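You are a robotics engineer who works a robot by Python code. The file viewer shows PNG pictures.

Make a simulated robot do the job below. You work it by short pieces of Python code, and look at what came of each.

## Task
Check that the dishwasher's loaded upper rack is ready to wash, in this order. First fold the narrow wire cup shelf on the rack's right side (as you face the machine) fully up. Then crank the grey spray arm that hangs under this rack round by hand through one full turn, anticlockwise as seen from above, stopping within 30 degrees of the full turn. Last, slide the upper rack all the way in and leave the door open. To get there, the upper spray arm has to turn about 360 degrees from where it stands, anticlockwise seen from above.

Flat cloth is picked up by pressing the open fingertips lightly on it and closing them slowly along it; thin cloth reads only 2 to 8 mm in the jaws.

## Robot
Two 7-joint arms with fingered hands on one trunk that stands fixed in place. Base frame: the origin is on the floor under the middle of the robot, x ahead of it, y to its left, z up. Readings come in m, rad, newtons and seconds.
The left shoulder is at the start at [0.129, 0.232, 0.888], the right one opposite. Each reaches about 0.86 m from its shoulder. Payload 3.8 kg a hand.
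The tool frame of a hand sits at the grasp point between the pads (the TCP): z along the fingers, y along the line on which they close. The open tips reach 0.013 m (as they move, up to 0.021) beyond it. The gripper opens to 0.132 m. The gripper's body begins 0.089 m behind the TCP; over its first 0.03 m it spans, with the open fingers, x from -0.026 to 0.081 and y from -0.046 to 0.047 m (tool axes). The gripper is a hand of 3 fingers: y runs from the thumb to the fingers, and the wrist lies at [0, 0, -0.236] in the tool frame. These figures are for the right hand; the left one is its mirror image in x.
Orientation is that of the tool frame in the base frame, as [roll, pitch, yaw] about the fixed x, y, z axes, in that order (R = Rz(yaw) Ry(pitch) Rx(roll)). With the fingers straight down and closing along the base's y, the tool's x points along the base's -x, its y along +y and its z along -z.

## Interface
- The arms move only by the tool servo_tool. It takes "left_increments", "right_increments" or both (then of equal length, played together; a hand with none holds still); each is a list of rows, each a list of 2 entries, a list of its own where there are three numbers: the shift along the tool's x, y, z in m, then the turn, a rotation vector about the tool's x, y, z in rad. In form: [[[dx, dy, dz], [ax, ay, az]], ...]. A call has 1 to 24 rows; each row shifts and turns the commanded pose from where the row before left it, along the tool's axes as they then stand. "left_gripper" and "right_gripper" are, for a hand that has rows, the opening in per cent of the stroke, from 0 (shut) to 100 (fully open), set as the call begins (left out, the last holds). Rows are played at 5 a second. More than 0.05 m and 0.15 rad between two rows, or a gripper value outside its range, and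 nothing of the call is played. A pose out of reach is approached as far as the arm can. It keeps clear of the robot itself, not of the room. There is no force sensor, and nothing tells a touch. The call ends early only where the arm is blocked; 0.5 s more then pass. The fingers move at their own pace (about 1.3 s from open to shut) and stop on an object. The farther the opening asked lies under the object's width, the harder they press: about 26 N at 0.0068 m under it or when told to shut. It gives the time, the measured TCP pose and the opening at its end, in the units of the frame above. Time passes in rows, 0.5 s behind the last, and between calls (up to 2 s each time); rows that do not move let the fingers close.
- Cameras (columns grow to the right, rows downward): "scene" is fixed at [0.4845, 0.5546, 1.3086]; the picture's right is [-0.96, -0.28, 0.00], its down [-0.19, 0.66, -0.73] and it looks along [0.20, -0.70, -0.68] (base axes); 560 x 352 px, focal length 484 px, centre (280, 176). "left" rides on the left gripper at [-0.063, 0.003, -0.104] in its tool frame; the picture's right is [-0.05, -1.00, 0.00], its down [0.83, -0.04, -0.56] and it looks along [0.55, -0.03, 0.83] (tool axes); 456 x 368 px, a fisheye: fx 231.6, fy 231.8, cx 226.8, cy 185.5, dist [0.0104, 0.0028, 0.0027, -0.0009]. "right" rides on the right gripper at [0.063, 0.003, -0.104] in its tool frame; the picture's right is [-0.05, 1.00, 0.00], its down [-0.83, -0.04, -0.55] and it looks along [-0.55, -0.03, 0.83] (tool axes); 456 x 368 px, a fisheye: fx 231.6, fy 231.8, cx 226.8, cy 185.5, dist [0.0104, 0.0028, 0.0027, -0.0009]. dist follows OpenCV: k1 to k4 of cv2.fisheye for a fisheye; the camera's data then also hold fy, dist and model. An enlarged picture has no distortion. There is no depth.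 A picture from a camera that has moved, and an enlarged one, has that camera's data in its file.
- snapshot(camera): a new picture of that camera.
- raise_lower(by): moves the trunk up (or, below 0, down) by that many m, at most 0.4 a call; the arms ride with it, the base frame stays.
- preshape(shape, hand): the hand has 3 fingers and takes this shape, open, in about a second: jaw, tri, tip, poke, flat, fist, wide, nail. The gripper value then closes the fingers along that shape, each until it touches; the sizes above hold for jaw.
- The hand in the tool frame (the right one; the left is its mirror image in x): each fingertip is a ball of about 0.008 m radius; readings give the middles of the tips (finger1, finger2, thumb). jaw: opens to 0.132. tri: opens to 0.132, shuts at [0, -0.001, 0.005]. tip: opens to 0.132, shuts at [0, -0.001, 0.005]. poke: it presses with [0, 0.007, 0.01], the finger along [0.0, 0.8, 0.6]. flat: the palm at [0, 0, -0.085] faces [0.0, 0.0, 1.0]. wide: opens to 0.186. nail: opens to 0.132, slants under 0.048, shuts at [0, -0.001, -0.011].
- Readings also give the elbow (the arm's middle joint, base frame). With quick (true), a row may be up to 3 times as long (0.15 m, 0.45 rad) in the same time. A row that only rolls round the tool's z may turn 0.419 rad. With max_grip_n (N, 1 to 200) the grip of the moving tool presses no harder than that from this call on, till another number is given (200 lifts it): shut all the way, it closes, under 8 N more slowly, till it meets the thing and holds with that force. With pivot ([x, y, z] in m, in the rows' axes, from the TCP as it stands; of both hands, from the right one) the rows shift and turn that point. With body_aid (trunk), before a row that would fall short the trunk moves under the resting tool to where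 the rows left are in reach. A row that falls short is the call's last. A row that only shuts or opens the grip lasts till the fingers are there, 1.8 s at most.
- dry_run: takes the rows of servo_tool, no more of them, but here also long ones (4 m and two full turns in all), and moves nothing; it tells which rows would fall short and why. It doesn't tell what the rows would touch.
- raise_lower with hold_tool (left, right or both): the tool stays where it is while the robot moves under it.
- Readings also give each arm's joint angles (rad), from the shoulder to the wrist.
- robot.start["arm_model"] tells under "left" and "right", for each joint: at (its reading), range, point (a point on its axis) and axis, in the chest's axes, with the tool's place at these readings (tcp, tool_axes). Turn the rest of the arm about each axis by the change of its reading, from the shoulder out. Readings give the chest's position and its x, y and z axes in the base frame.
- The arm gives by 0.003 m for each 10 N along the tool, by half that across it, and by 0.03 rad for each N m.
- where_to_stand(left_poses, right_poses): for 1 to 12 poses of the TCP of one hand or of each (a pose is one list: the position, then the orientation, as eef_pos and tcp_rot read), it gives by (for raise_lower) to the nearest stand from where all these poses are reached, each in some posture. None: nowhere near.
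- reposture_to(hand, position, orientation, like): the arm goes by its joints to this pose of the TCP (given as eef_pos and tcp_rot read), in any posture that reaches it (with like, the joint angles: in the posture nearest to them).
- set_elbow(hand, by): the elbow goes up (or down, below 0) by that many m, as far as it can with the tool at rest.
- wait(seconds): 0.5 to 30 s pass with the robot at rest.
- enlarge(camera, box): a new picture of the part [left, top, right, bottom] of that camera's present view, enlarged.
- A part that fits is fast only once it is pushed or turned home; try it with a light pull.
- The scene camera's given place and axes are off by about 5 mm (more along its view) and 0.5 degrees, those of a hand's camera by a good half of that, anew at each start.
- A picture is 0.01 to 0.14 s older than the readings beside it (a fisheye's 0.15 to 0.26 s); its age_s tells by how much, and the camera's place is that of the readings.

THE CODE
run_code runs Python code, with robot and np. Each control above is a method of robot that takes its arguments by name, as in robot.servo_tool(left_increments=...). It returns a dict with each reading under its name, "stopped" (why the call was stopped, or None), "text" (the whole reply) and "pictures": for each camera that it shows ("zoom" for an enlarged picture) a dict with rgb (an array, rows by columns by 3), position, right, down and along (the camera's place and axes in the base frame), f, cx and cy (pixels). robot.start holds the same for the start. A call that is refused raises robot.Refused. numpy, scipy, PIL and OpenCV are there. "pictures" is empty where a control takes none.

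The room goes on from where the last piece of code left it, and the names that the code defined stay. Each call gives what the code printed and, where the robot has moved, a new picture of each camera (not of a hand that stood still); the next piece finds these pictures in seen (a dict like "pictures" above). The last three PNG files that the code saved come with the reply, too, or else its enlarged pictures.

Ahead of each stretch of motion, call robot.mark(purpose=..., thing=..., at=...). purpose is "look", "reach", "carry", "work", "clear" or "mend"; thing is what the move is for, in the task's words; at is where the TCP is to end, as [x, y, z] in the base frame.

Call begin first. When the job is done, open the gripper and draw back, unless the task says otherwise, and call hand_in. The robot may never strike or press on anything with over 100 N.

Request:
begin()

```text
The code runs in /workdir/runs/start0.
time: 0.0
left_eef_pos: [0.3889, 0.2037, 0.9099]
left_tcp_rot: [-3.141, -0.001, -3.14]
left_opening: 0.1317
left_shape: jaw
left_fingertips: [[-0.0117, 0.0738, 0.0052], [0.0125, 0.0741, 0.0051], [0.0005, -0.0748, 0.0039]]
left_joint angles: [2.524, 1.429, -0.939, 2.066, -0.883, 2.011, -0.148]
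left_elbow: [0.3273, 0.459, 1.0032]
right_eef_pos: [0.5502, -0.2747, 0.8336]
right_tcp_rot: [3.141, 0.001, -3.142]
right_opening: 0.1322
right_shape: jaw
right_fingertips: [[0.0123, 0.0737, 0.0046], [-0.0114, 0.0734, 0.0046], [0.0009, -0.0749, 0.0041]]
right_joint angles: [2.166, 1.365, -0.894, 1.655, 1.768, -2.011, -0.707]
right_elbow: [0.3545, -0.4597, 0.9401]
trunk travel left (down, up): [-0.175, 0.307]
chest position: [0.0821, -0.0008, 0.8805]
chest axes: [[0.769, -0.0002, -0.6392], [0.0002, 1.0, 0.0], [0.6392, -0.0001, 0.769]]
at 0 s; pictures: scene, right, left
```

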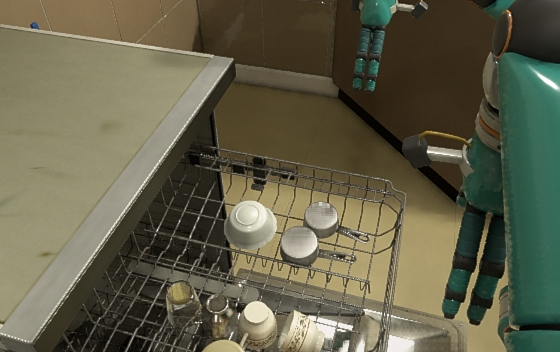

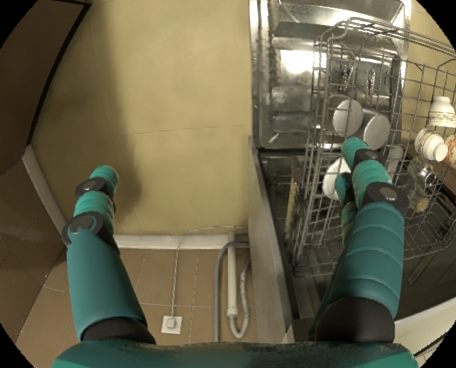

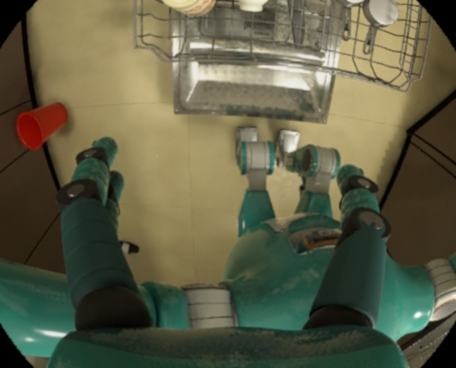

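```python
import json
from PIL import Image
for k,v in robot.start.items():
    if k not in('pictures','text'): print(k,v)
for c,p in robot.start['pictures'].items():
    print(c,{k:v for k,v in p.items() if k!='rgb'})
r=robot.enlarge(camera='scene',box=[180,120,420,300])
Image.fromarray(r['pictures']['zoom']['rgb']).save('a.png')
print({k:v for k,v in r['pictures']['zoom'].items() if k!='rgb'}, r['pictures']['zoom']['rgb'].shape)
r=robot.enlarge(camera='right',box=[250,0,456,300])
Image.fromarray(r['pictures']['zoom']['rgb']).save('b.png')
r=robot.enlarge(camera='left',box=[120,0,456,150])
Image.fromarray(r['pictures']['zoom']['rgb']).save('c.png')
```

```text
stopped None
time 0.0
left_eef_pos [0.3889, 0.2037, 0.9099]
left_tcp_rot [-3.141, -0.001, -3.14]
left_opening 0.1317
left_shape jaw
left_fingertips [[-0.0117, 0.0738, 0.0052], [0.0125, 0.0741, 0.0051], [0.0005, -0.0748, 0.0039]]
left_joint angles [2.524, 1.429, -0.939, 2.066, -0.883, 2.011, -0.148]
left_elbow [0.3273, 0.459, 1.0032]
right_eef_pos [0.5502, -0.2747, 0.8336]
right_tcp_rot [3.141, 0.001, -3.142]
right_opening 0.1322
right_shape jaw
right_fingertips [[0.0123, 0.0737, 0.0046], [-0.0114, 0.0734, 0.0046], [0.0009, -0.0749, 0.0041]]
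right_joint angles [2.166, 1.365, -0.894, 1.655, 1.768, -2.011, -0.707]
right_elbow [0.3545, -0.4597, 0.9401]
trunk travel left (down, up) [-0.175, 0.307]
chest position [0.0821, -0.0008, 0.8805]
chest axes [[0.769, -0.0002, -0.6392], [0.0002, 1.0, 0.0], [0.6392, -0.0001, 0.769]]
arm_model {'left': {'at': [2.52305, 1.42925, -0.93899, 2.06612, -0.88366, 2.00992, -0.14818], 'range': [[-1.15192, 2.96706], [-0.40143, 2.56563], [-2.56563, 2.56563], [0.03491, 2.51327], [-2.86234, 2.86234], [-2.00713, 2.00713], [-3.00197, 3.00197]], 'point': [[0.02, 0.1739, 0.0], [0.0318, 0.232, 0.0354], [0.0558, 0.3056, 0.0934], [0.11, 0.4593, 0.2522], [0.0996, 0.3854, 0.3183], [0.0654, 0.2043, 0.4018], [0.1005, 0.2042, 0.3595]], 'axis': [[0.0, -0.9553, -0.2955], [-0.8147, -0.1714, 0.554], [-0.2478, -0.7609, -0.5998], [0.9671, -0.2314, -0.1061], [0.1689, 0.895, -0.4128], [0.7606, 0.148, 0.6321], [-0.6392, 0.0003, 0.7691]], 'slides': [False, False, False, False, False, False, False], 'tcp': [0.2164, 0.2042, 0.22], 'tool_axes': [[-0.7691, -0.0005, -0.6392], [-0.0002, 1.0, -0.0005], [0.6392, -0.0003, -0.7691]]}, 'right': {'at': [2.16543, 1.3652, -0.89413, 1.65475, 1.76767, -2.0101, -0.70738], 'range': [[-1.15192, 2.96706], [-0.40143, 2.56563], [-2.56563, 2.56563], [0.03491, 2.51327], [-2.86234, 2.86234], [-2.00713, 2.00713], [-3.00197, 3.00197]], 'point': [[0.02, -0.1739, 0.0], [0.0369, -0.2335, 0.0304], [0.0757, -0.3066, 0.0805], [0.1726, -0.4586, 0.2195], [0.2021, -0.4138, 0.3035], [0.2385, -0.2745, 0.4458], [0.2737, -0.2746, 0.4035]], 'axis': [[0.0, -0.9553, 0.2955], [0.5601, -0.2448, -0.7914], [0.4012, -0.7557, 0.5177], [-0.8906, -0.1895, 0.4135], [0.18, 0.6881, 0.703], [0.5839, -0.6499, 0.4866], [0.6399, -0.0004, -0.7684]], 'slides': [False, False, False, False, False, False, False], 'tcp':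 [0.3898, -0.2746, 0.2642], 'tool_axes': [[-0.7684, 0.0001, -0.6399], [0.0003, 1.0, -0.0002], [0.6399, -0.0004, -0.7684]]}}
scene {'position': array([0.4845, 0.5546, 1.3086]), 'right': array([-0.9599, -0.2803,  0.    ]), 'down': array([-0.1913,  0.6552, -0.7308]), 'along': array([ 0.2049, -0.7015, -0.6825]), 'f': 483.6, 'cx': 280.0, 'cy': 176.0, 'age_s': 0.038}
right {'position': array([ 0.4876, -0.2723,  0.9386]), 'right': array([0.0517, 0.9986, 0.0012]), 'down': array([ 0.8293, -0.0436,  0.5571]), 'along': array([ 0.5564, -0.0278, -0.8304]), 'f': 231.6, 'cx': 226.8, 'cy': 185.5, 'fy': 231.8, 'dist': array([ 0.0104,  0.0028,  0.0027, -0.0009]), 'model': 'fisheye', 'age_s': 0.162}
left {'position': array([0.4503, 0.2071, 1.0164]), 'right': array([ 0.054 , -0.9985,  0.0017]), 'down': array([-0.8306, -0.044 ,  0.555 ]), 'along': array([-0.5541, -0.0314, -0.8319]), 'f': 231.6, 'cx': 226.8, 'cy': 185.5, 'fy': 231.8, 'dist': array([ 0.0104,  0.0028,  0.0027, -0.0009]), 'model': 'fisheye', 'age_s': 0.228}
{'position': array([0.4845, 0.5546, 1.3086]), 'right': array([-0.9599, -0.2803,  0.    ]), 'down': array([-0.1913,  0.6552, -0.7308]), 'along': array([ 0.2049, -0.7015, -0.6825]), 'f': 945.6, 'cx': 240.9, 'cy': 109.5, 'age_s': 0.038} (352, 560, 3)
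at 0 s; pictures: a.png, b.png, c.png
```

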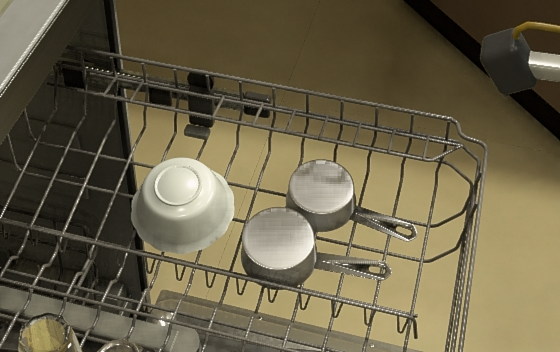

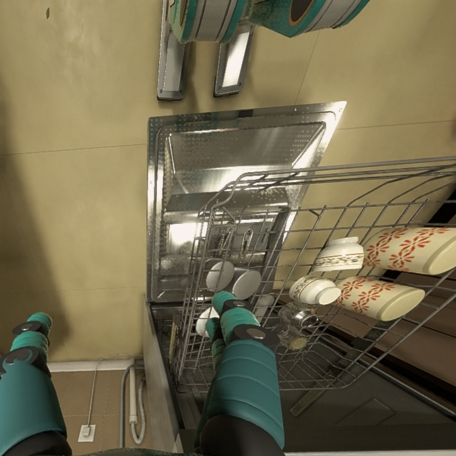

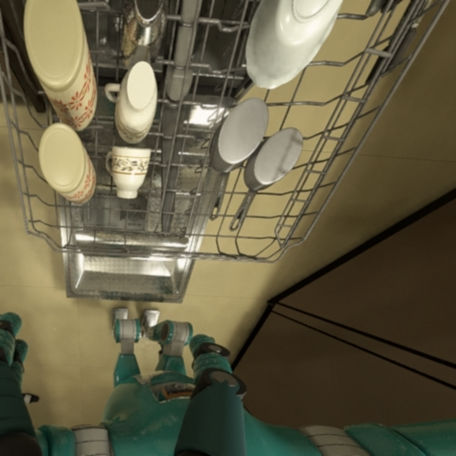

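```python
import cv2
from scipy.spatial.transform import Rotation as Rot
Z={}
def zoom(cam,box,name,scale=2):
    r=robot.enlarge(camera=cam,box=box)
    p=r['pictures']['zoom']; Z[name]=p
    im=Image.fromarray(p['rgb']); im=im.resize((im.width*scale,im.height*scale),Image.LANCZOS); im.save(name+'.png')
    print(name,p['rgb'].shape,{k:v for k,v in p.items() if k!='rgb'})
    return p
zoom('scene',[185,135,310,215],'s1')
zoom('scene',[290,155,415,235],'s2')
zoom('right',[290,10,400,150],'r1')
```

```text
s1 (352, 560, 3) {'position': array([0.4845, 0.5546, 1.3086]), 'right': array([-0.9599, -0.2803,  0.    ]), 'down': array([-0.1913,  0.6552, -0.7308]), 'along': array([ 0.2049, -0.7015, -0.6825]), 'f': 2127.6, 'cx': 423.0, 'cy': 180.4, 'age_s': 0.038}
s2 (352, 560, 3) {'position': array([0.4845, 0.5546, 1.3086]), 'right': array([-0.9599, -0.2803,  0.    ]), 'down': array([-0.1913,  0.6552, -0.7308]), 'along': array([ 0.2049, -0.7015, -0.6825]), 'f': 2127.6, 'cx': -39.0, 'cy': 92.4, 'age_s': 0.038}
r1 (456, 456, 3) {'position': array([ 0.4876, -0.2723,  0.9386]), 'right': array([0.0517, 0.9986, 0.0012]), 'down': array([ 0.8293, -0.0436,  0.5571]), 'along': array([ 0.5564, -0.0278, -0.8304]), 'f': 425.5, 'cx': -90.6, 'cy': 523.1, 'age_s': 0.162}
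at 0 s; pictures: s1.png, s2.png, r1.png
```

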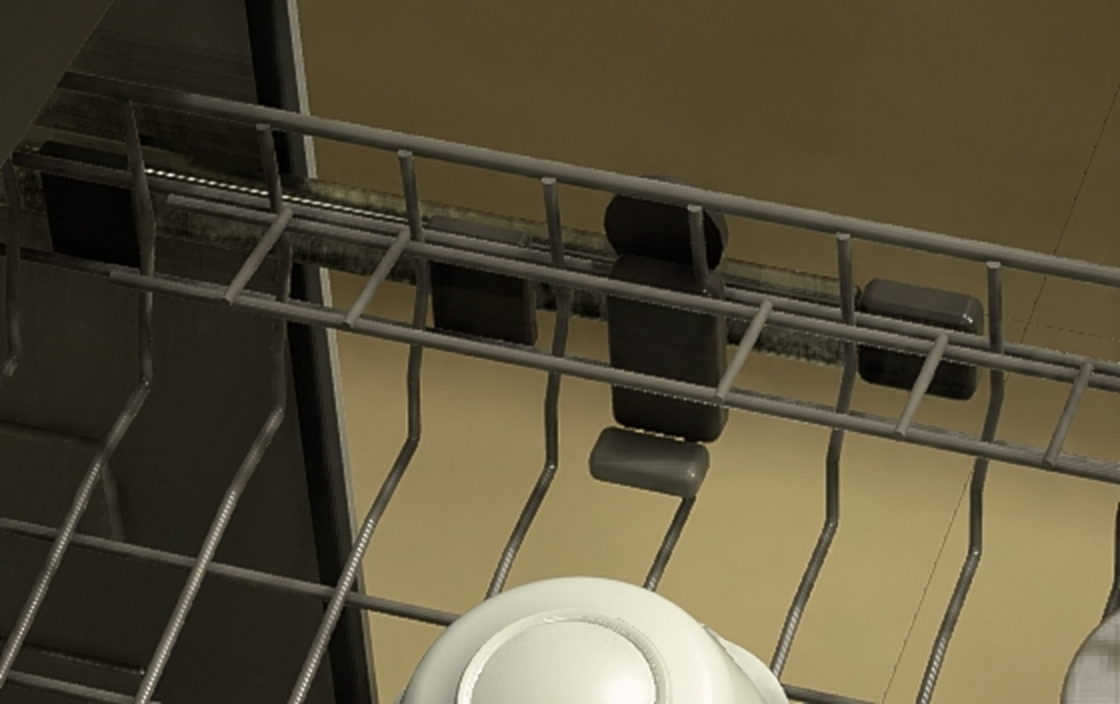

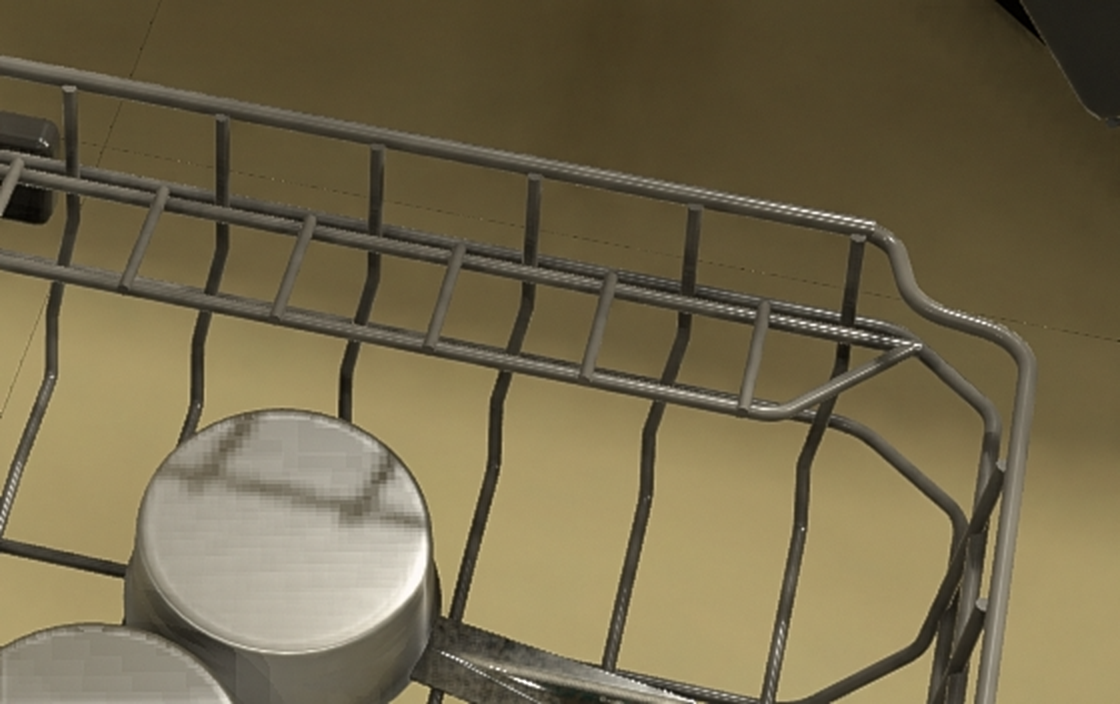

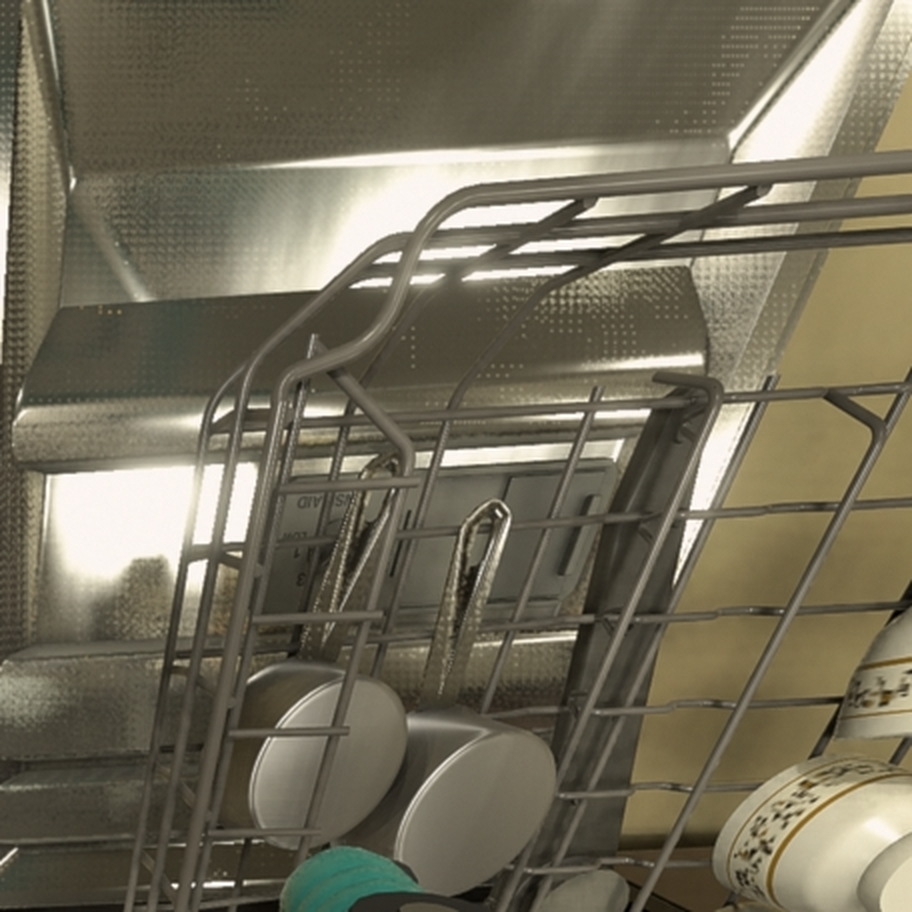

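```python
zoom('left',[340,0,440,100],'l1')
zoom('left',[215,0,335,110],'l2')
zoom('left',[130,0,250,110],'l3')
```

```text
l1 (456, 456, 3) {'position': array([0.4503, 0.2071, 1.0164]), 'right': array([ 0.054 , -0.9985,  0.0017]), 'down': array([-0.8306, -0.044 ,  0.555 ]), 'along': array([-0.5541, -0.0314, -0.8319]), 'f': 264.5, 'cx': -111.4, 'cy': 567.0, 'age_s': 0.228}
l2 (456, 456, 3) {'position': array([0.4503, 0.2071, 1.0164]), 'right': array([ 0.054 , -0.9985,  0.0017]), 'down': array([-0.8306, -0.044 ,  0.555 ]), 'along': array([-0.5541, -0.0314, -0.8319]), 'f': 579.8, 'cx': 56.4, 'cy': 651.6, 'age_s': 0.228}
l3 (456, 456, 3) {'position': array([0.4503, 0.2071, 1.0164]), 'right': array([ 0.054 , -0.9985,  0.0017]), 'down': array([-0.8306, -0.044 ,  0.555 ]), 'along': array([-0.5541, -0.0314, -0.8319]), 'f': 597.9, 'cx': 361.5, 'cy': 658.0, 'age_s': 0.228}
at 0 s; pictures: l1.png, l2.png, l3.png
```

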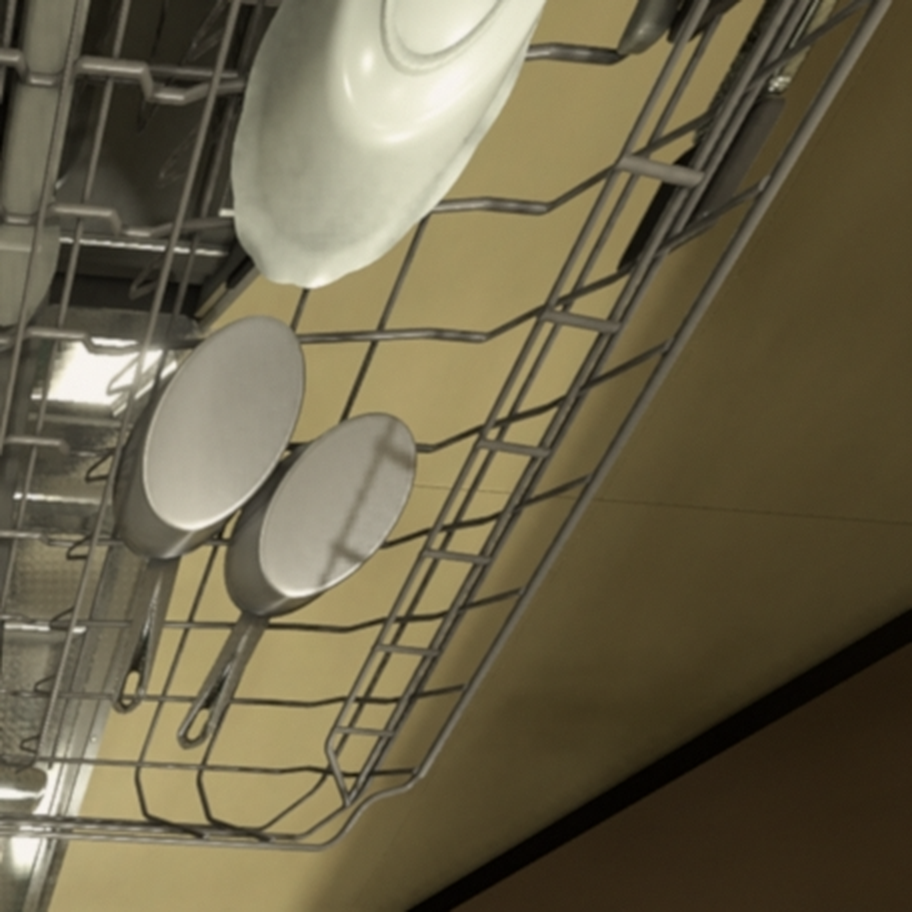

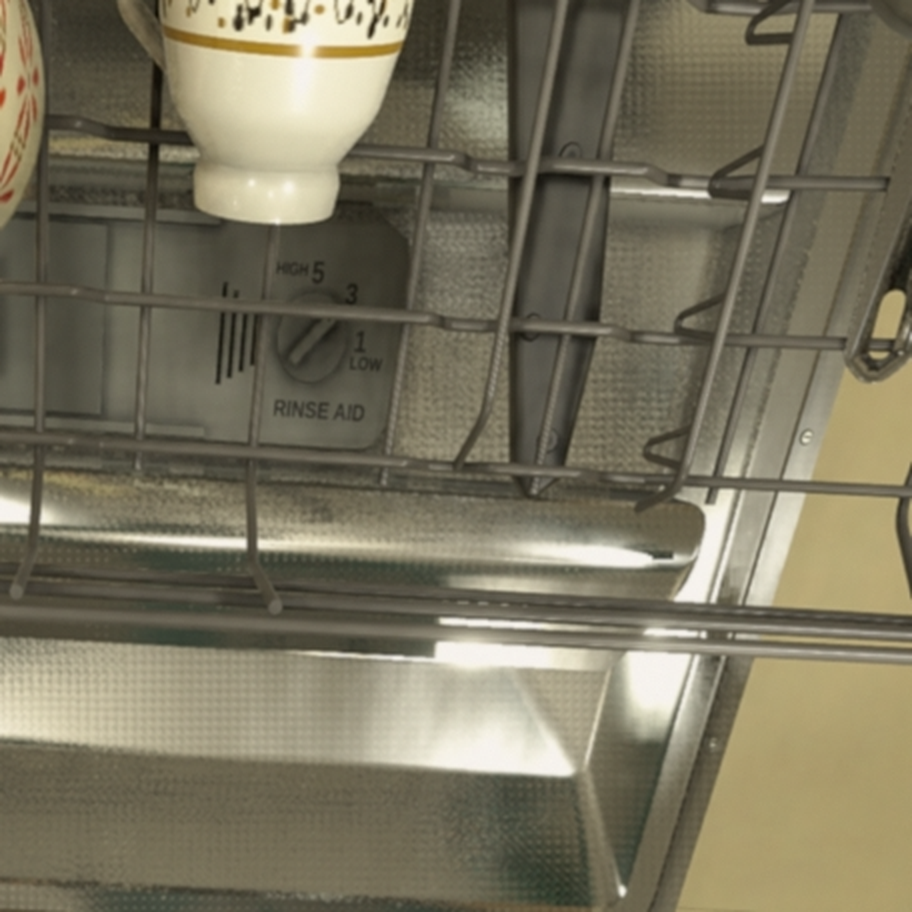

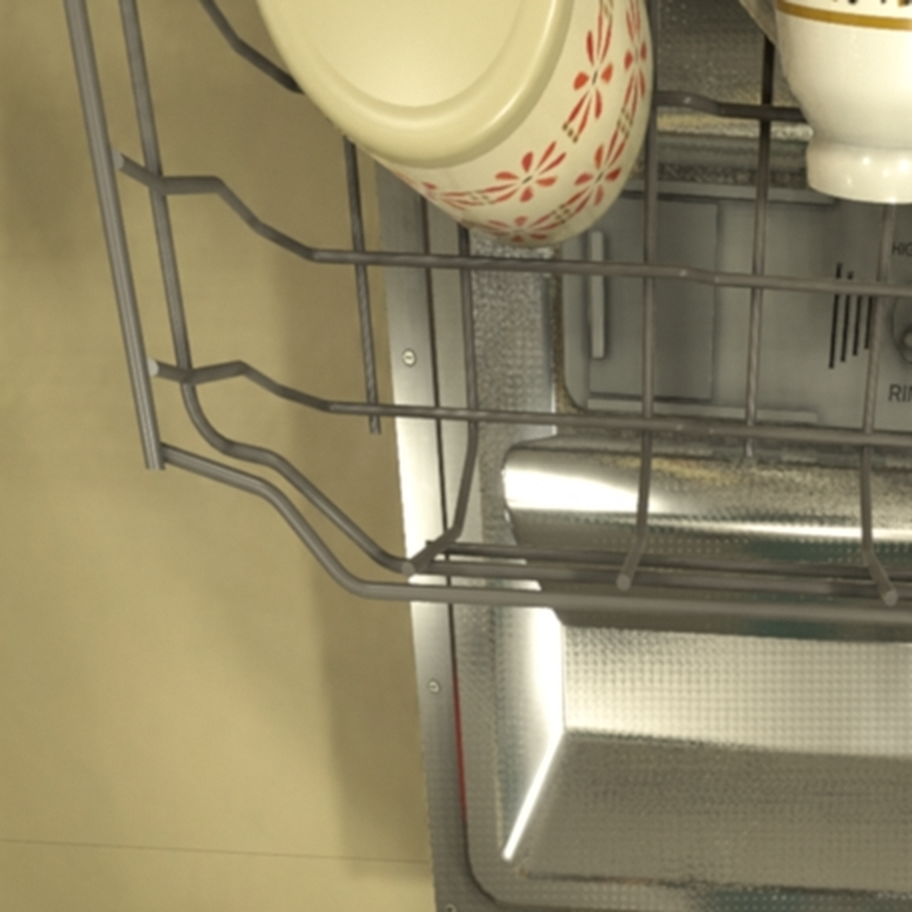

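```python
zoom('scene',[60,220,270,352],'s3')
zoom('scene',[230,230,470,352],'s4')
zoom('right',[260,130,456,330],'r2')
```

```text
s3 (352, 560, 3) {'position': array([0.4845, 0.5546, 1.3086]), 'right': array([-0.9599, -0.2803,  0.    ]), 'down': array([-0.1913,  0.6552, -0.7308]), 'along': array([ 0.2049, -0.7015, -0.6825]), 'f': 1289.5, 'cx': 586.7, 'cy': -117.3, 'age_s': 0.038}
s4 (352, 560, 3) {'position': array([0.4845, 0.5546, 1.3086]), 'right': array([-0.9599, -0.2803,  0.    ]), 'down': array([-0.1913,  0.6552, -0.7308]), 'along': array([ 0.2049, -0.7015, -0.6825]), 'f': 1128.3, 'cx': 116.7, 'cy': -58.7, 'age_s': 0.038}
r2 (456, 456, 3) {'position': array([ 0.4876, -0.2723,  0.9386]), 'right': array([0.0517, 0.9986, 0.0012]), 'down': array([ 0.8293, -0.0436,  0.5571]), 'along': array([ 0.5564, -0.0278, -0.8304]), 'f': 181.5, 'cx': 66.7, 'cy': 66.7, 'age_s': 0.162}
at 0 s; pictures: s3.png, s4.png, r2.png
```

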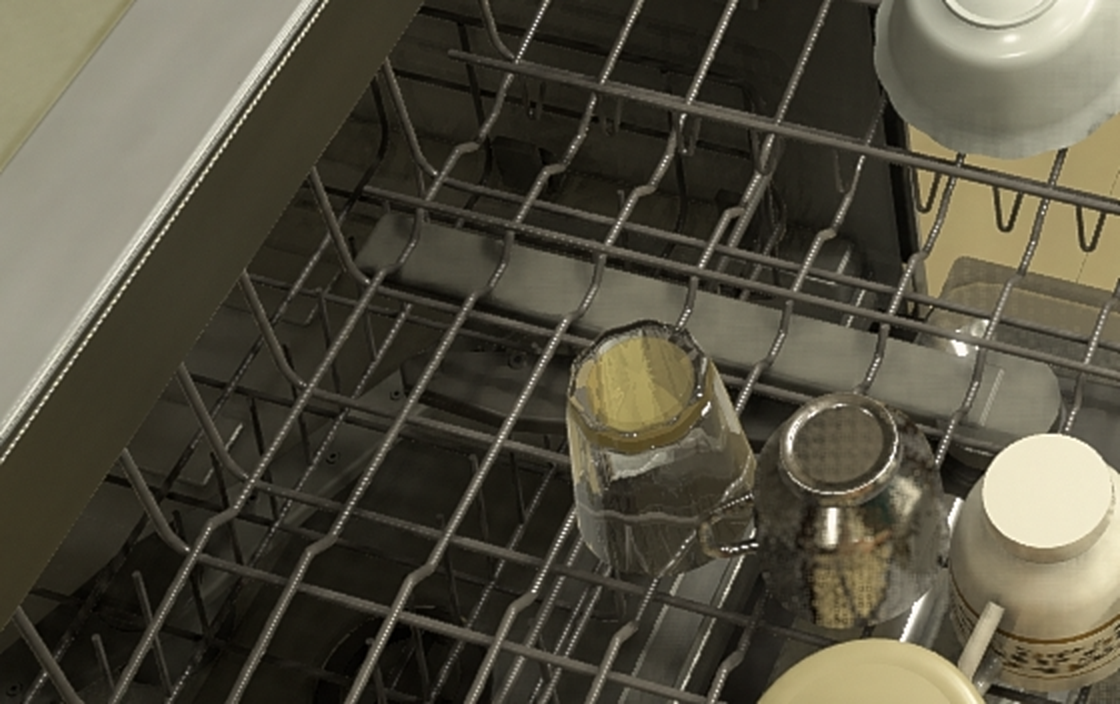

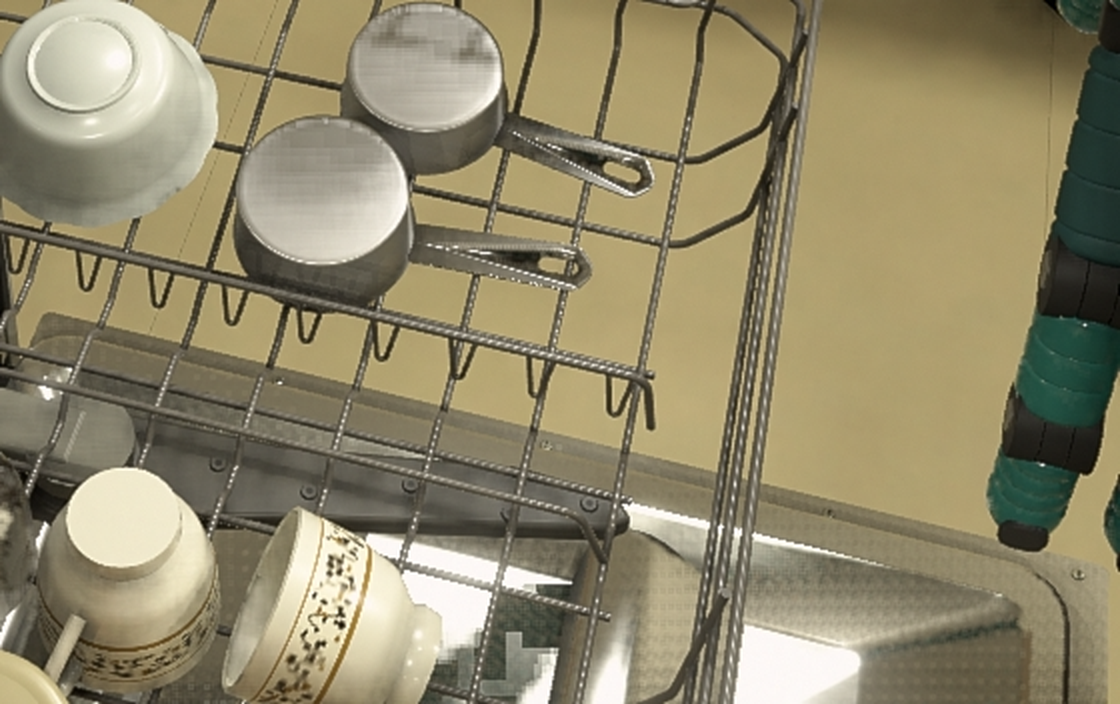

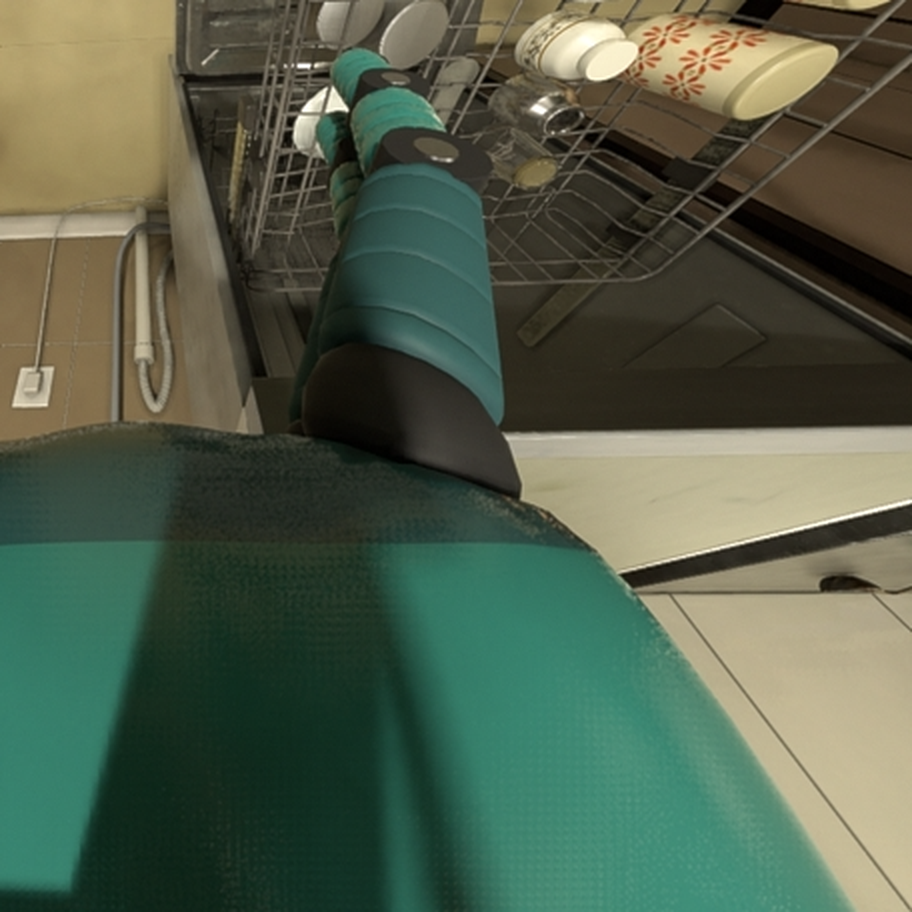

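```python
def ray(p,u,v,s=1):
    if isinstance(p,str): p=Z[p]; s=2
    u=(u+0.5)/s-0.5 if s!=1 else u; v=(v+0.5)/s-0.5 if s!=1 else v
    if p.get('model')=='fisheye':
        K=np.array([[p['f'],0,p['cx']],[0,p['fy'],p['cy']],[0,0,1.]])
        x,y=cv2.fisheye.undistortPoints(np.array([[[u,v]]],float),K,np.array(p['dist'],float))[0,0]
    else:
        x=(u-p['cx'])/p['f']; y=(v-p['cy'])/p['f']
    d=x*np.array(p['right'])+y*np.array(p['down'])+np.array(p['along'])
    return np.array(p['position']),d/np.linalg.norm(d)
def tri(*obs):
    A=np.zeros((3,3));b=np.zeros(3);rs=[ray(*o) for o in obs]
    for o,d in rs:
        M=np.eye(3)-np.outer(d,d);A+=M;b+=M@o
    X=np.linalg.solve(A,b)
    return X.round(4),[round(float(np.linalg.norm(np.cross(X-o,d))),4) for o,d in rs]
def onz(o,z):
    p,d=ray(*o); return (p+d*(z-p[2])/d[2]).round(4)
def proj(p,X,s=1):
    if isinstance(p,str): p=Z[p]; s=2
    X=np.array(X,float)-p['position']; c=np.array([X@p['right'],X@p['down'],X@p['along']])
    if p.get('model')=='fisheye':
        r=np.hypot(c[0],c[1]); th=np.arctan2(r,c[2]); k=p['dist']; td=th*(1+k[0]*th**2+k[1]*th**4+k[2]*th**6+k[3]*th**8)
        uv=np.array([p['f']*td*c[0]/r+p['cx'],p['fy']*td*c[1]/r+p['cy']])
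    else: uv=np.array([p['f']*c[0]/c[2]+p['cx'],p['f']*c[1]/c[2]+p['cy']])
    return (uv+0.5)*s-0.5
print('hinge end',tri(('s2',920,345),('r1',314,337),('l1',347,803)))
H=[((765,303),(277,489),(393,734)),((610,273),(253,618),(438,653)),((460,246),(232,733),(489,560)),((310,218),(210,833),(548,454))]
O=[((745,405),(418,484),(335,731)),((587,375),(383,615),(378,648)),((432,343),(348,731),(425,553)),((277,315),(320,833),(480,444))]
for a,b,c in H: print('H',tri(('s2',*a),('r1',*b),('l1',*c)),tri(('s2',*a),('r1',*b))[0],tri(('r1',*b),('l1',*c))[0])
for a,b,c in O: print('O',tri(('s2',*a),('r1',*b),('l1',*c)),tri(('s2',*a),('r1',*b))[0],tri(('r1',*b),('l1',*c))[0])
print('top rail corner',tri(('s2',875,227),('r1',285,380),('l1',420,775)))
print('front corner',tri(('s2',1025,350),('r1',455,200),('l1',325,846)))
print('arm tip',tri(('s4',628,518),('l2',535,495),('r1',680,390)))
print('arm tip',tri(('s4',628,518),('l2',535,495)))
print('noz1',tri(('s4',589,503),('l2',547,440)))
print('noz2',tri(('s4',508,517),('l2',530,326)))
print('noz3',tri(('s4',410,485),('l2',571,152)))
```

```text
hinge end (array([ 0.4602, -0.1378,  0.6432]), [0.0028, 0.0034, 0.0032])
H (array([ 0.4941, -0.1402,  0.645 ]), [0.0021, 0.0035, 0.0035]) [ 0.4955 -0.1411  0.6471] [ 0.4946 -0.1394  0.6428]
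H (array([ 0.5282, -0.1397,  0.6455]), [0.0019, 0.0029, 0.0035]) [ 0.5294 -0.1405  0.6476] [ 0.5285 -0.1389  0.6435]
H (array([ 0.5623, -0.1389,  0.6459]), [0.0017, 0.0032, 0.0035]) [ 0.5633 -0.1396  0.6479] [ 0.5628 -0.1383  0.6441]
H (array([ 0.5964, -0.1392,  0.6455]), [0.0013, 0.0033, 0.0037]) [ 0.5975 -0.1397  0.6475] [ 0.597  -0.1387  0.644 ]
O (array([ 0.4939, -0.1028,  0.6498]), [0.0022, 0.0044, 0.0042]) [ 0.4957 -0.1038  0.6518] [ 0.4944 -0.1018  0.6476]
O (array([ 0.5278, -0.1025,  0.6502]), [0.0017, 0.0038, 0.0037]) [ 0.5293 -0.1033  0.652 ] [ 0.5283 -0.1018  0.6485]
O (array([ 0.562 , -0.1029,  0.6497]), [0.0019, 0.0037, 0.0038]) [ 0.5632 -0.1039  0.6518] [ 0.5628 -0.1021  0.6478]
O (array([ 0.5963, -0.1027,  0.6495]), [0.0014, 0.0039, 0.004]) [ 0.5975 -0.1034  0.6515] [ 0.597  -0.1021  0.648 ]
top rail corner (array([ 0.4732, -0.1518,  0.6627]), [0.0023, 0.0003, 0.0023])
front corner (array([ 0.4387, -0.1207,  0.6634]), [0.0031, 0.0031, 0.0037])
arm tip (array([0.4719, 0.0593, 0.5282]), [0.0026, 0.0041, 0.0055])
arm tip (array([0.469 , 0.0643, 0.5391]), [0.0012, 0.0012])
noz1 (array([0.484 , 0.0656, 0.5443]), [0.0016, 0.0016])
noz2 (array([0.5129, 0.0767, 0.5382]), [0.0017, 0.0017])
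noz3 (array([0.5523, 0.0751, 0.5406]), [0.0015, 0.0015])
at 0 s; pictures: none, as the robot has not moved
```

```python
zoom('scene',[190,270,330,352],'s5')
zoom('left',[255,0,345,45],'l4')
zoom('right',[245,110,345,290],'r3')
```

```text
s5 (352, 560, 3) {'position': array([0.4845, 0.5546, 1.3086]), 'right': array([-0.9599, -0.2803,  0.    ]), 'down': array([-0.1913,  0.6552, -0.7308]), 'along': array([ 0.2049, -0.7015, -0.6825]), 'f': 1934.2, 'cx': 360.0, 'cy': -352.0, 'age_s': 0.038}
l4 (456, 456, 3) {'position': array([0.4503, 0.2071, 1.0164]), 'right': array([ 0.054 , -0.9985,  0.0017]), 'down': array([-0.8306, -0.044 ,  0.555 ]), 'along': array([-0.5541, -0.0314, -0.8319]), 'f': 769.6, 'cx': -107.4, 'cy': 936.2, 'age_s': 0.228}
r3 (456, 456, 3) {'position': array([ 0.4876, -0.2723,  0.9386]), 'right': array([0.0517, 0.9986, 0.0012]), 'down': array([ 0.8293, -0.0436,  0.5571]), 'along': array([ 0.5564, -0.0278, -0.8304]), 'f': 505.2, 'cx': 55.6, 'cy': 186.9, 'age_s': 0.162}
at 0 s; pictures: s5.png, l4.png, r3.png
```

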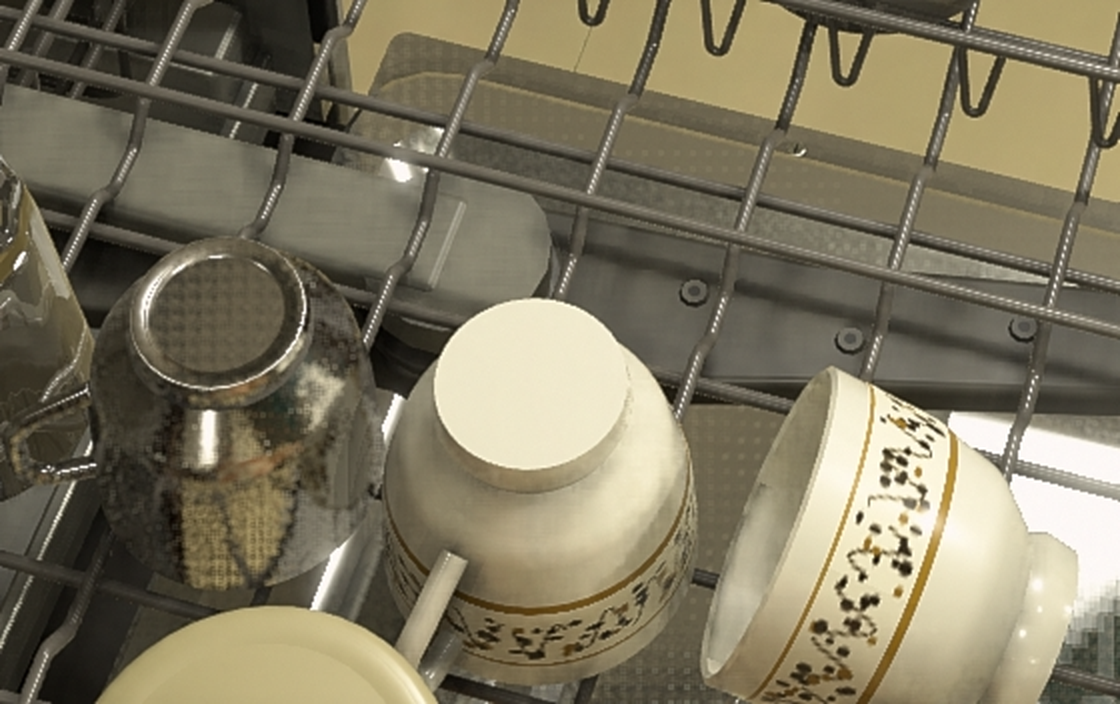

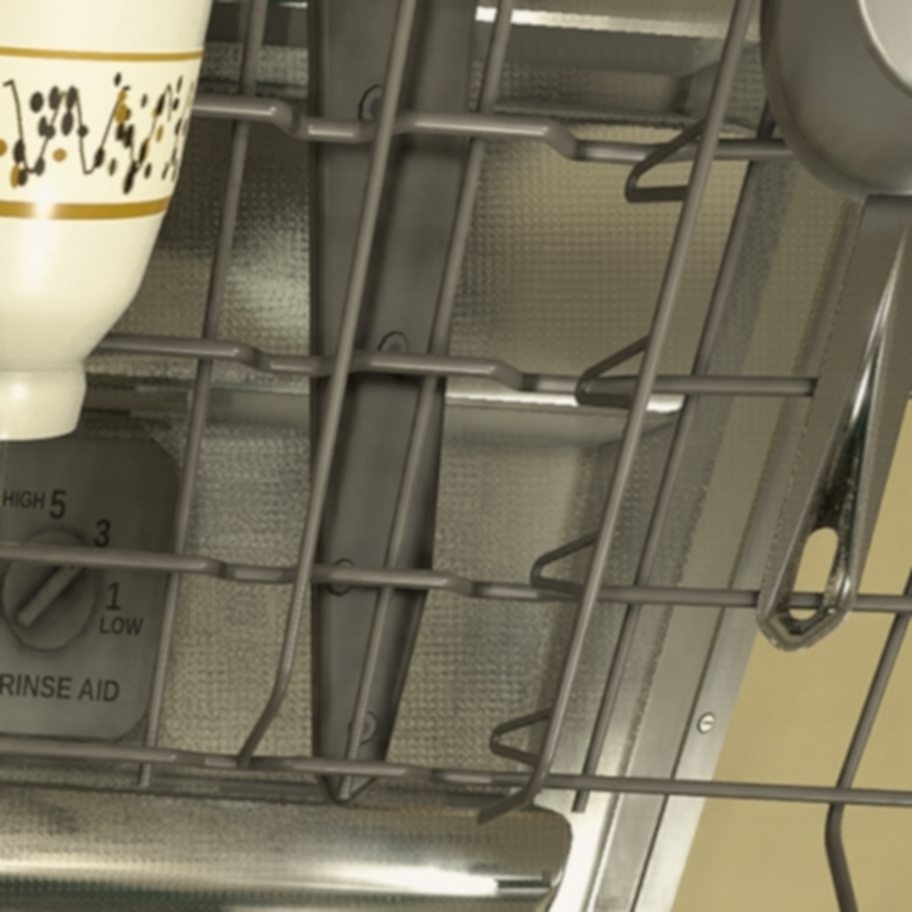

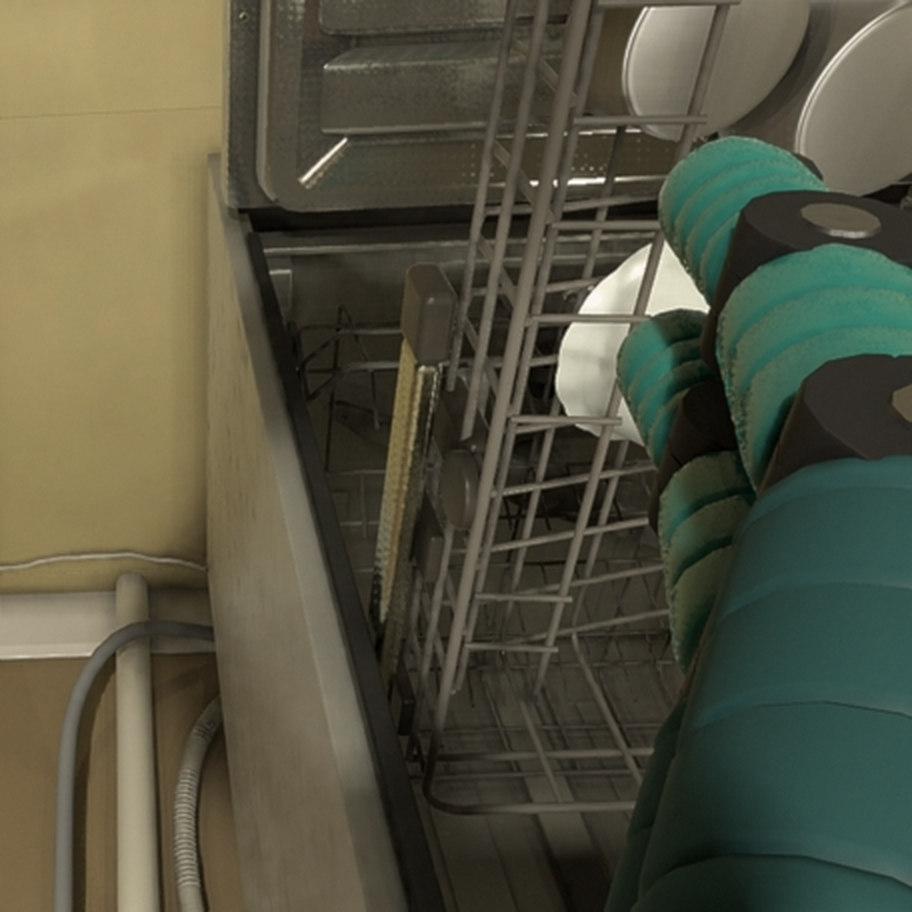

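```python
print('noz4',tri(('s5',849,340),('l4',373,103)))
print('noz3',tri(('s5',1022,329),('l4',394,346)))
print('tip',tri(('s4',628,518),('l4',345,800)))
for z in (0.555,0.565,0.575):
    print(z,'duct end',onz(('s5',551,250),z),'duct far edge',onz(('s5',450,175),z),onz(('s5',10,85),z),'near',onz(('s5',430,310),z),onz(('s5',10,195),z))
print('door corner',tri(('s4',1105,565),('l2',690,900)))
print('screw',tri(('s4',829,513),('l2',714,745)), tri(('s4',546,446),('l2',806,438)))
# rack bottom crossing
print('rack floor',tri(('s4',681,160),('l1',205,768)),tri(('s4',665,243),('l1',140,764)))
print('meas cup small top',tri(('s4',426,66),('l1',338,505)),'big',tri(('s4',324,188),('l1',224,425)))
for z in (0.66,): print('left corner',onz(('l3',155,465),z),onz(('l3',365,590),z),onz(('l3',900,612),z),onz(('l2',900,652),z))
for z in (0.53,0.54): print('rear blade',onz(('s3',405,365),z),onz(('s3',517,360),z))
S0=robot.start['pictures']['scene']
for z in (0.85,0.87,0.9): print('counter',onz((S0,233,59),z),onz((S0,10,335),z))
print('tub edge', tri((S0,213,120),('r3',250,400)))
```

```text
noz4 (array([0.5889, 0.0889, 0.5399]), [0.0019, 0.0019])
noz3 (array([0.5524, 0.0744, 0.5391]), [0.0015, 0.0015])
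tip (array([0.4689, 0.0645, 0.5393]), [0.0012, 0.0012])
0.555 duct end [0.6591 0.0936 0.555 ] duct far edge [0.6875 0.0811 0.555 ] [0.7947 0.0865 0.555 ] near [0.6801 0.1159 0.555 ] [0.7823 0.1144 0.555 ]
0.565 duct end [0.6567 0.0997 0.565 ] duct far edge [0.6848 0.0874 0.565 ] [0.7905 0.0927 0.565 ] near [0.6775 0.1217 0.565 ] [0.7783 0.1202 0.565 ]
0.575 duct end [0.6544 0.1058 0.575 ] duct far edge [0.6821 0.0937 0.575 ] [0.7864 0.0989 0.575 ] near [0.6749 0.1275 0.575 ] [0.7744 0.1261 0.575 ]
door corner (array([ 0.2263, -0.2209,  0.1618]), [0.0248, 0.0248])
screw (array([ 0.358 , -0.1811,  0.208 ]), [0.0003, 0.0003]) (array([ 0.5149, -0.18  ,  0.2068]), [0.0008, 0.0008])
rack floor (array([ 0.475 , -0.0845,  0.5785]), [0.0013, 0.0013]) (array([ 0.4749, -0.0391,  0.5787]), [0.0015, 0.0015])
meas cup small top (array([ 0.5847, -0.0754,  0.6119]), [0.0013, 0.0013]) big (array([ 0.6105, -0.0079,  0.6029]), [0.0014, 0.0014])
left corner [0.4537 0.3449 0.66  ] [0.4303 0.2969 0.66  ] [0.4328 0.1601 0.66  ] [ 0.4345 -0.0063  0.66  ]
rear blade [0.8925 0.1291 0.53  ] [0.8554 0.1161 0.53  ]
rear blade [0.8873 0.1346 0.54  ] [0.8506 0.1217 0.54  ]
counter [ 0.7969 -0.2006  0.85  ] [0.8214 0.3908 0.85  ]
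counter [ 0.7833 -0.1677  0.87  ] [0.8067 0.3979 0.87  ]
counter [ 0.7628 -0.1183  0.9   ] [0.7847 0.4087 0.9   ]
tub edge (array([ 0.8069, -0.2302,  0.6247]), [0.077, 0.077])
at 0 s; pictures: none, as the robot has not moved
```

```python
from scipy.optimize import least_squares
AM=robot.start['arm_model']
last=dict(robot.start)
def chest(r=None):
    r=r or last
    return np.array(r['chest position']),np.array(r['chest axes']).T
def fk(side,q,ch=None):
    m=AM[side]; cp,cR=ch or chest()
    R=np.eye(3);t=np.zeros(3);pts=[]
    for i in range(7):
        p=np.array(m['point'][i]);a=np.array(m['axis'][i]);a=a/np.linalg.norm(a)
        pts.append(R@p+t)
        Ri=Rot.from_rotvec(a*(q[i]-m['at'][i])).as_matrix()
        t=R@(p-Ri@p)+t; R=R@Ri
    tcp=R@np.array(m['tcp'])+t; TR=R@np.array(m['tool_axes']).T
    return cp+cR@tcp,cR@TR,np.array([cp+cR@p for p in pts])
def pose(side,r=None):
    r=r or last
    return np.array(r[side+'_eef_pos']),Rot.from_euler('xyz',r[side+'_tcp_rot']).as_matrix()
for s in('left','right'):
    p,R,pts=fk(s,last[s+'_joint angles']); print(s,p.round(4),R.round(3),pts.round(3),sep='\n')
def frame(z,y):
    z=np.array(z,float);z/=np.linalg.norm(z);y=np.array(y,float);y-=z*(y@z);y/=np.linalg.norm(y)
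    return np.column_stack([np.cross(y,z),y,z])
def rows_from(p,R,poses):
    rows=[]
    for p2,R2 in poses:
        rows.append([(R.T@(p2-p)).tolist(),Rot.from_matrix(R.T@R2).as_rotvec().tolist()]);p,R=p2,R2
    return rows
def Rtilt(a):
    a=np.radians(a); return frame([0,-np.sin(a),-np.cos(a)],[0,np.cos(a),-np.sin(a)])
for s in('right','left'):
    p,R=pose(s)
    rows=rows_from(p,R,[(np.array([0.53,-0.10,0.74]),Rtilt(45)),(np.array([0.53,-0.13,0.66]),Rtilt(45)),(np.array([0.53,-0.16,0.71]),Rtilt(45))])
    r=robot.dry_run(**{s+'_increments':rows}); print(r)
```

```text
left
[0.389  0.2034 0.9116]
[[-1.     0.     0.   ]
 [ 0.     1.     0.   ]
 [-0.     0.001 -1.   ]]
[[0.098 0.173 0.868]
 [0.129 0.231 0.887]
 [0.185 0.305 0.917]
 [0.328 0.458 1.004]
 [0.362 0.384 1.062]
 [0.389 0.203 1.148]
 [0.389 0.203 1.093]]
right
[ 0.5505 -0.2754  0.8348]
[[-1.    -0.     0.001]
 [-0.     1.    -0.001]
 [-0.001 -0.001 -1.   ]]
[[ 0.097 -0.175  0.868]
 [ 0.13  -0.234  0.88 ]
 [ 0.192 -0.307  0.894]
 [ 0.355 -0.459  0.939]
 [ 0.431 -0.415  0.985]
 [ 0.55  -0.275  1.071]
 [ 0.55  -0.275  1.016]]
{'stopped': None, 'text': 'every row is in reach\nright fingertips at the last pose, as now bent (base frame): [[0.518, -0.111, 0.655], [0.542, -0.111, 0.655], [0.53, -0.216, 0.761]]', 'every row is in reach': '', 'right fingertips at the last pose, as now bent (base frame)': [[0.518, -0.111, 0.655], [0.542, -0.111, 0.655], [0.53, -0.216, 0.761]], 'pictures': {}}
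{'stopped': None, 'text': 'every row is in reach\nleft fingertips at the last pose, as now bent (base frame): [[0.542, -0.111, 0.656], [0.518, -0.111, 0.656], [0.53, -0.216, 0.762]]', 'every row is in reach': '', 'left fingertips at the last pose, as now bent (base frame)': [[0.542, -0.111, 0.656], [0.518, -0.111, 0.656], [0.53, -0.216, 0.762]], 'pictures': {}}
at 0 s; pictures: scene
```

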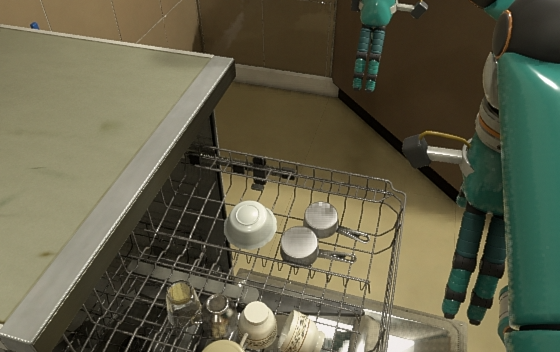

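```python
zoom('right',[40,150,190,350],'th')
def ik(side,p,R,q0,ch=None,elbow_z=None,w=0.02):
    m=AM[side];lo=np.array(m['range'])[:,0];hi=np.array(m['range'])[:,1]
    def f(q):
        p1,R1,pts=fk(side,q,ch)
        e=[*(p1-p),*(0.3*Rot.from_matrix(R1@R.T).as_rotvec()),*(1e-3*(q-q0))]
        if elbow_z is not None: e.append(w*(pts[3][2]-elbow_z))
        return np.array(e)
    s=least_squares(f,np.clip(q0,lo+1e-3,hi-1e-3),bounds=(lo,hi))
    return s.x,np.linalg.norm(s.fun[:6])
for s in('right','left'):
    q=np.array(last[s+'_joint angles'])
    for P,a in (([0.54,-0.2,0.8],15),([0.53,-0.14,0.76],30),([0.53,-0.10,0.72],45),([0.53,-0.12,0.66],50)):
        q,e=ik(s,np.array(P),Rtilt(a),q); print(s,a,q.round(2),round(e,4),fk(s,q)[2][3].round(3))
```

```text
th (456, 456, 3) {'position': array([ 0.4876, -0.2723,  0.9386]), 'right': array([0.0517, 0.9986, 0.0012]), 'down': array([ 0.8293, -0.0436,  0.5571]), 'along': array([ 0.5564, -0.0278, -0.8304]), 'f': 334.1, 'cx': 476.4, 'cy': 65.7, 'age_s': 0.162}
right 15 [ 2.37  1.14 -1.23  1.74  1.72 -2.01 -0.44] 0.0 [ 0.4   -0.395  0.962]
right 30 [ 2.49  0.86 -1.52  1.67  1.72 -2.01 -0.26] 0.0 [ 0.432 -0.304  0.978]
right 45 [ 2.55  0.55 -1.79  1.47  1.76 -2.01 -0.23] 0.0 [ 0.44  -0.205  0.974]
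right 50 [ 2.45  0.51 -1.87  1.46  1.69 -1.97 -0.2 ] 0.0 [ 0.447 -0.198  0.936]
left 15 [ 2.53  0.32 -1.26  1.02 -1.33  1.51 -0.29] 0.0 [0.427 0.131 0.967]
left 30 [ 2.27  0.68 -1.18  1.57 -1.41  1.23 -0.18] 0.0 [0.451 0.262 0.911]
left 45 [ 2.    0.89 -1.1   1.79 -1.44  0.95 -0.29] 0.0 [0.431 0.347 0.848]
left 50 [ 1.86  0.83 -1.13  1.76 -1.51  0.79 -0.37] 0.0 [0.425 0.341 0.801]
at 0 s; pictures: th.png
```

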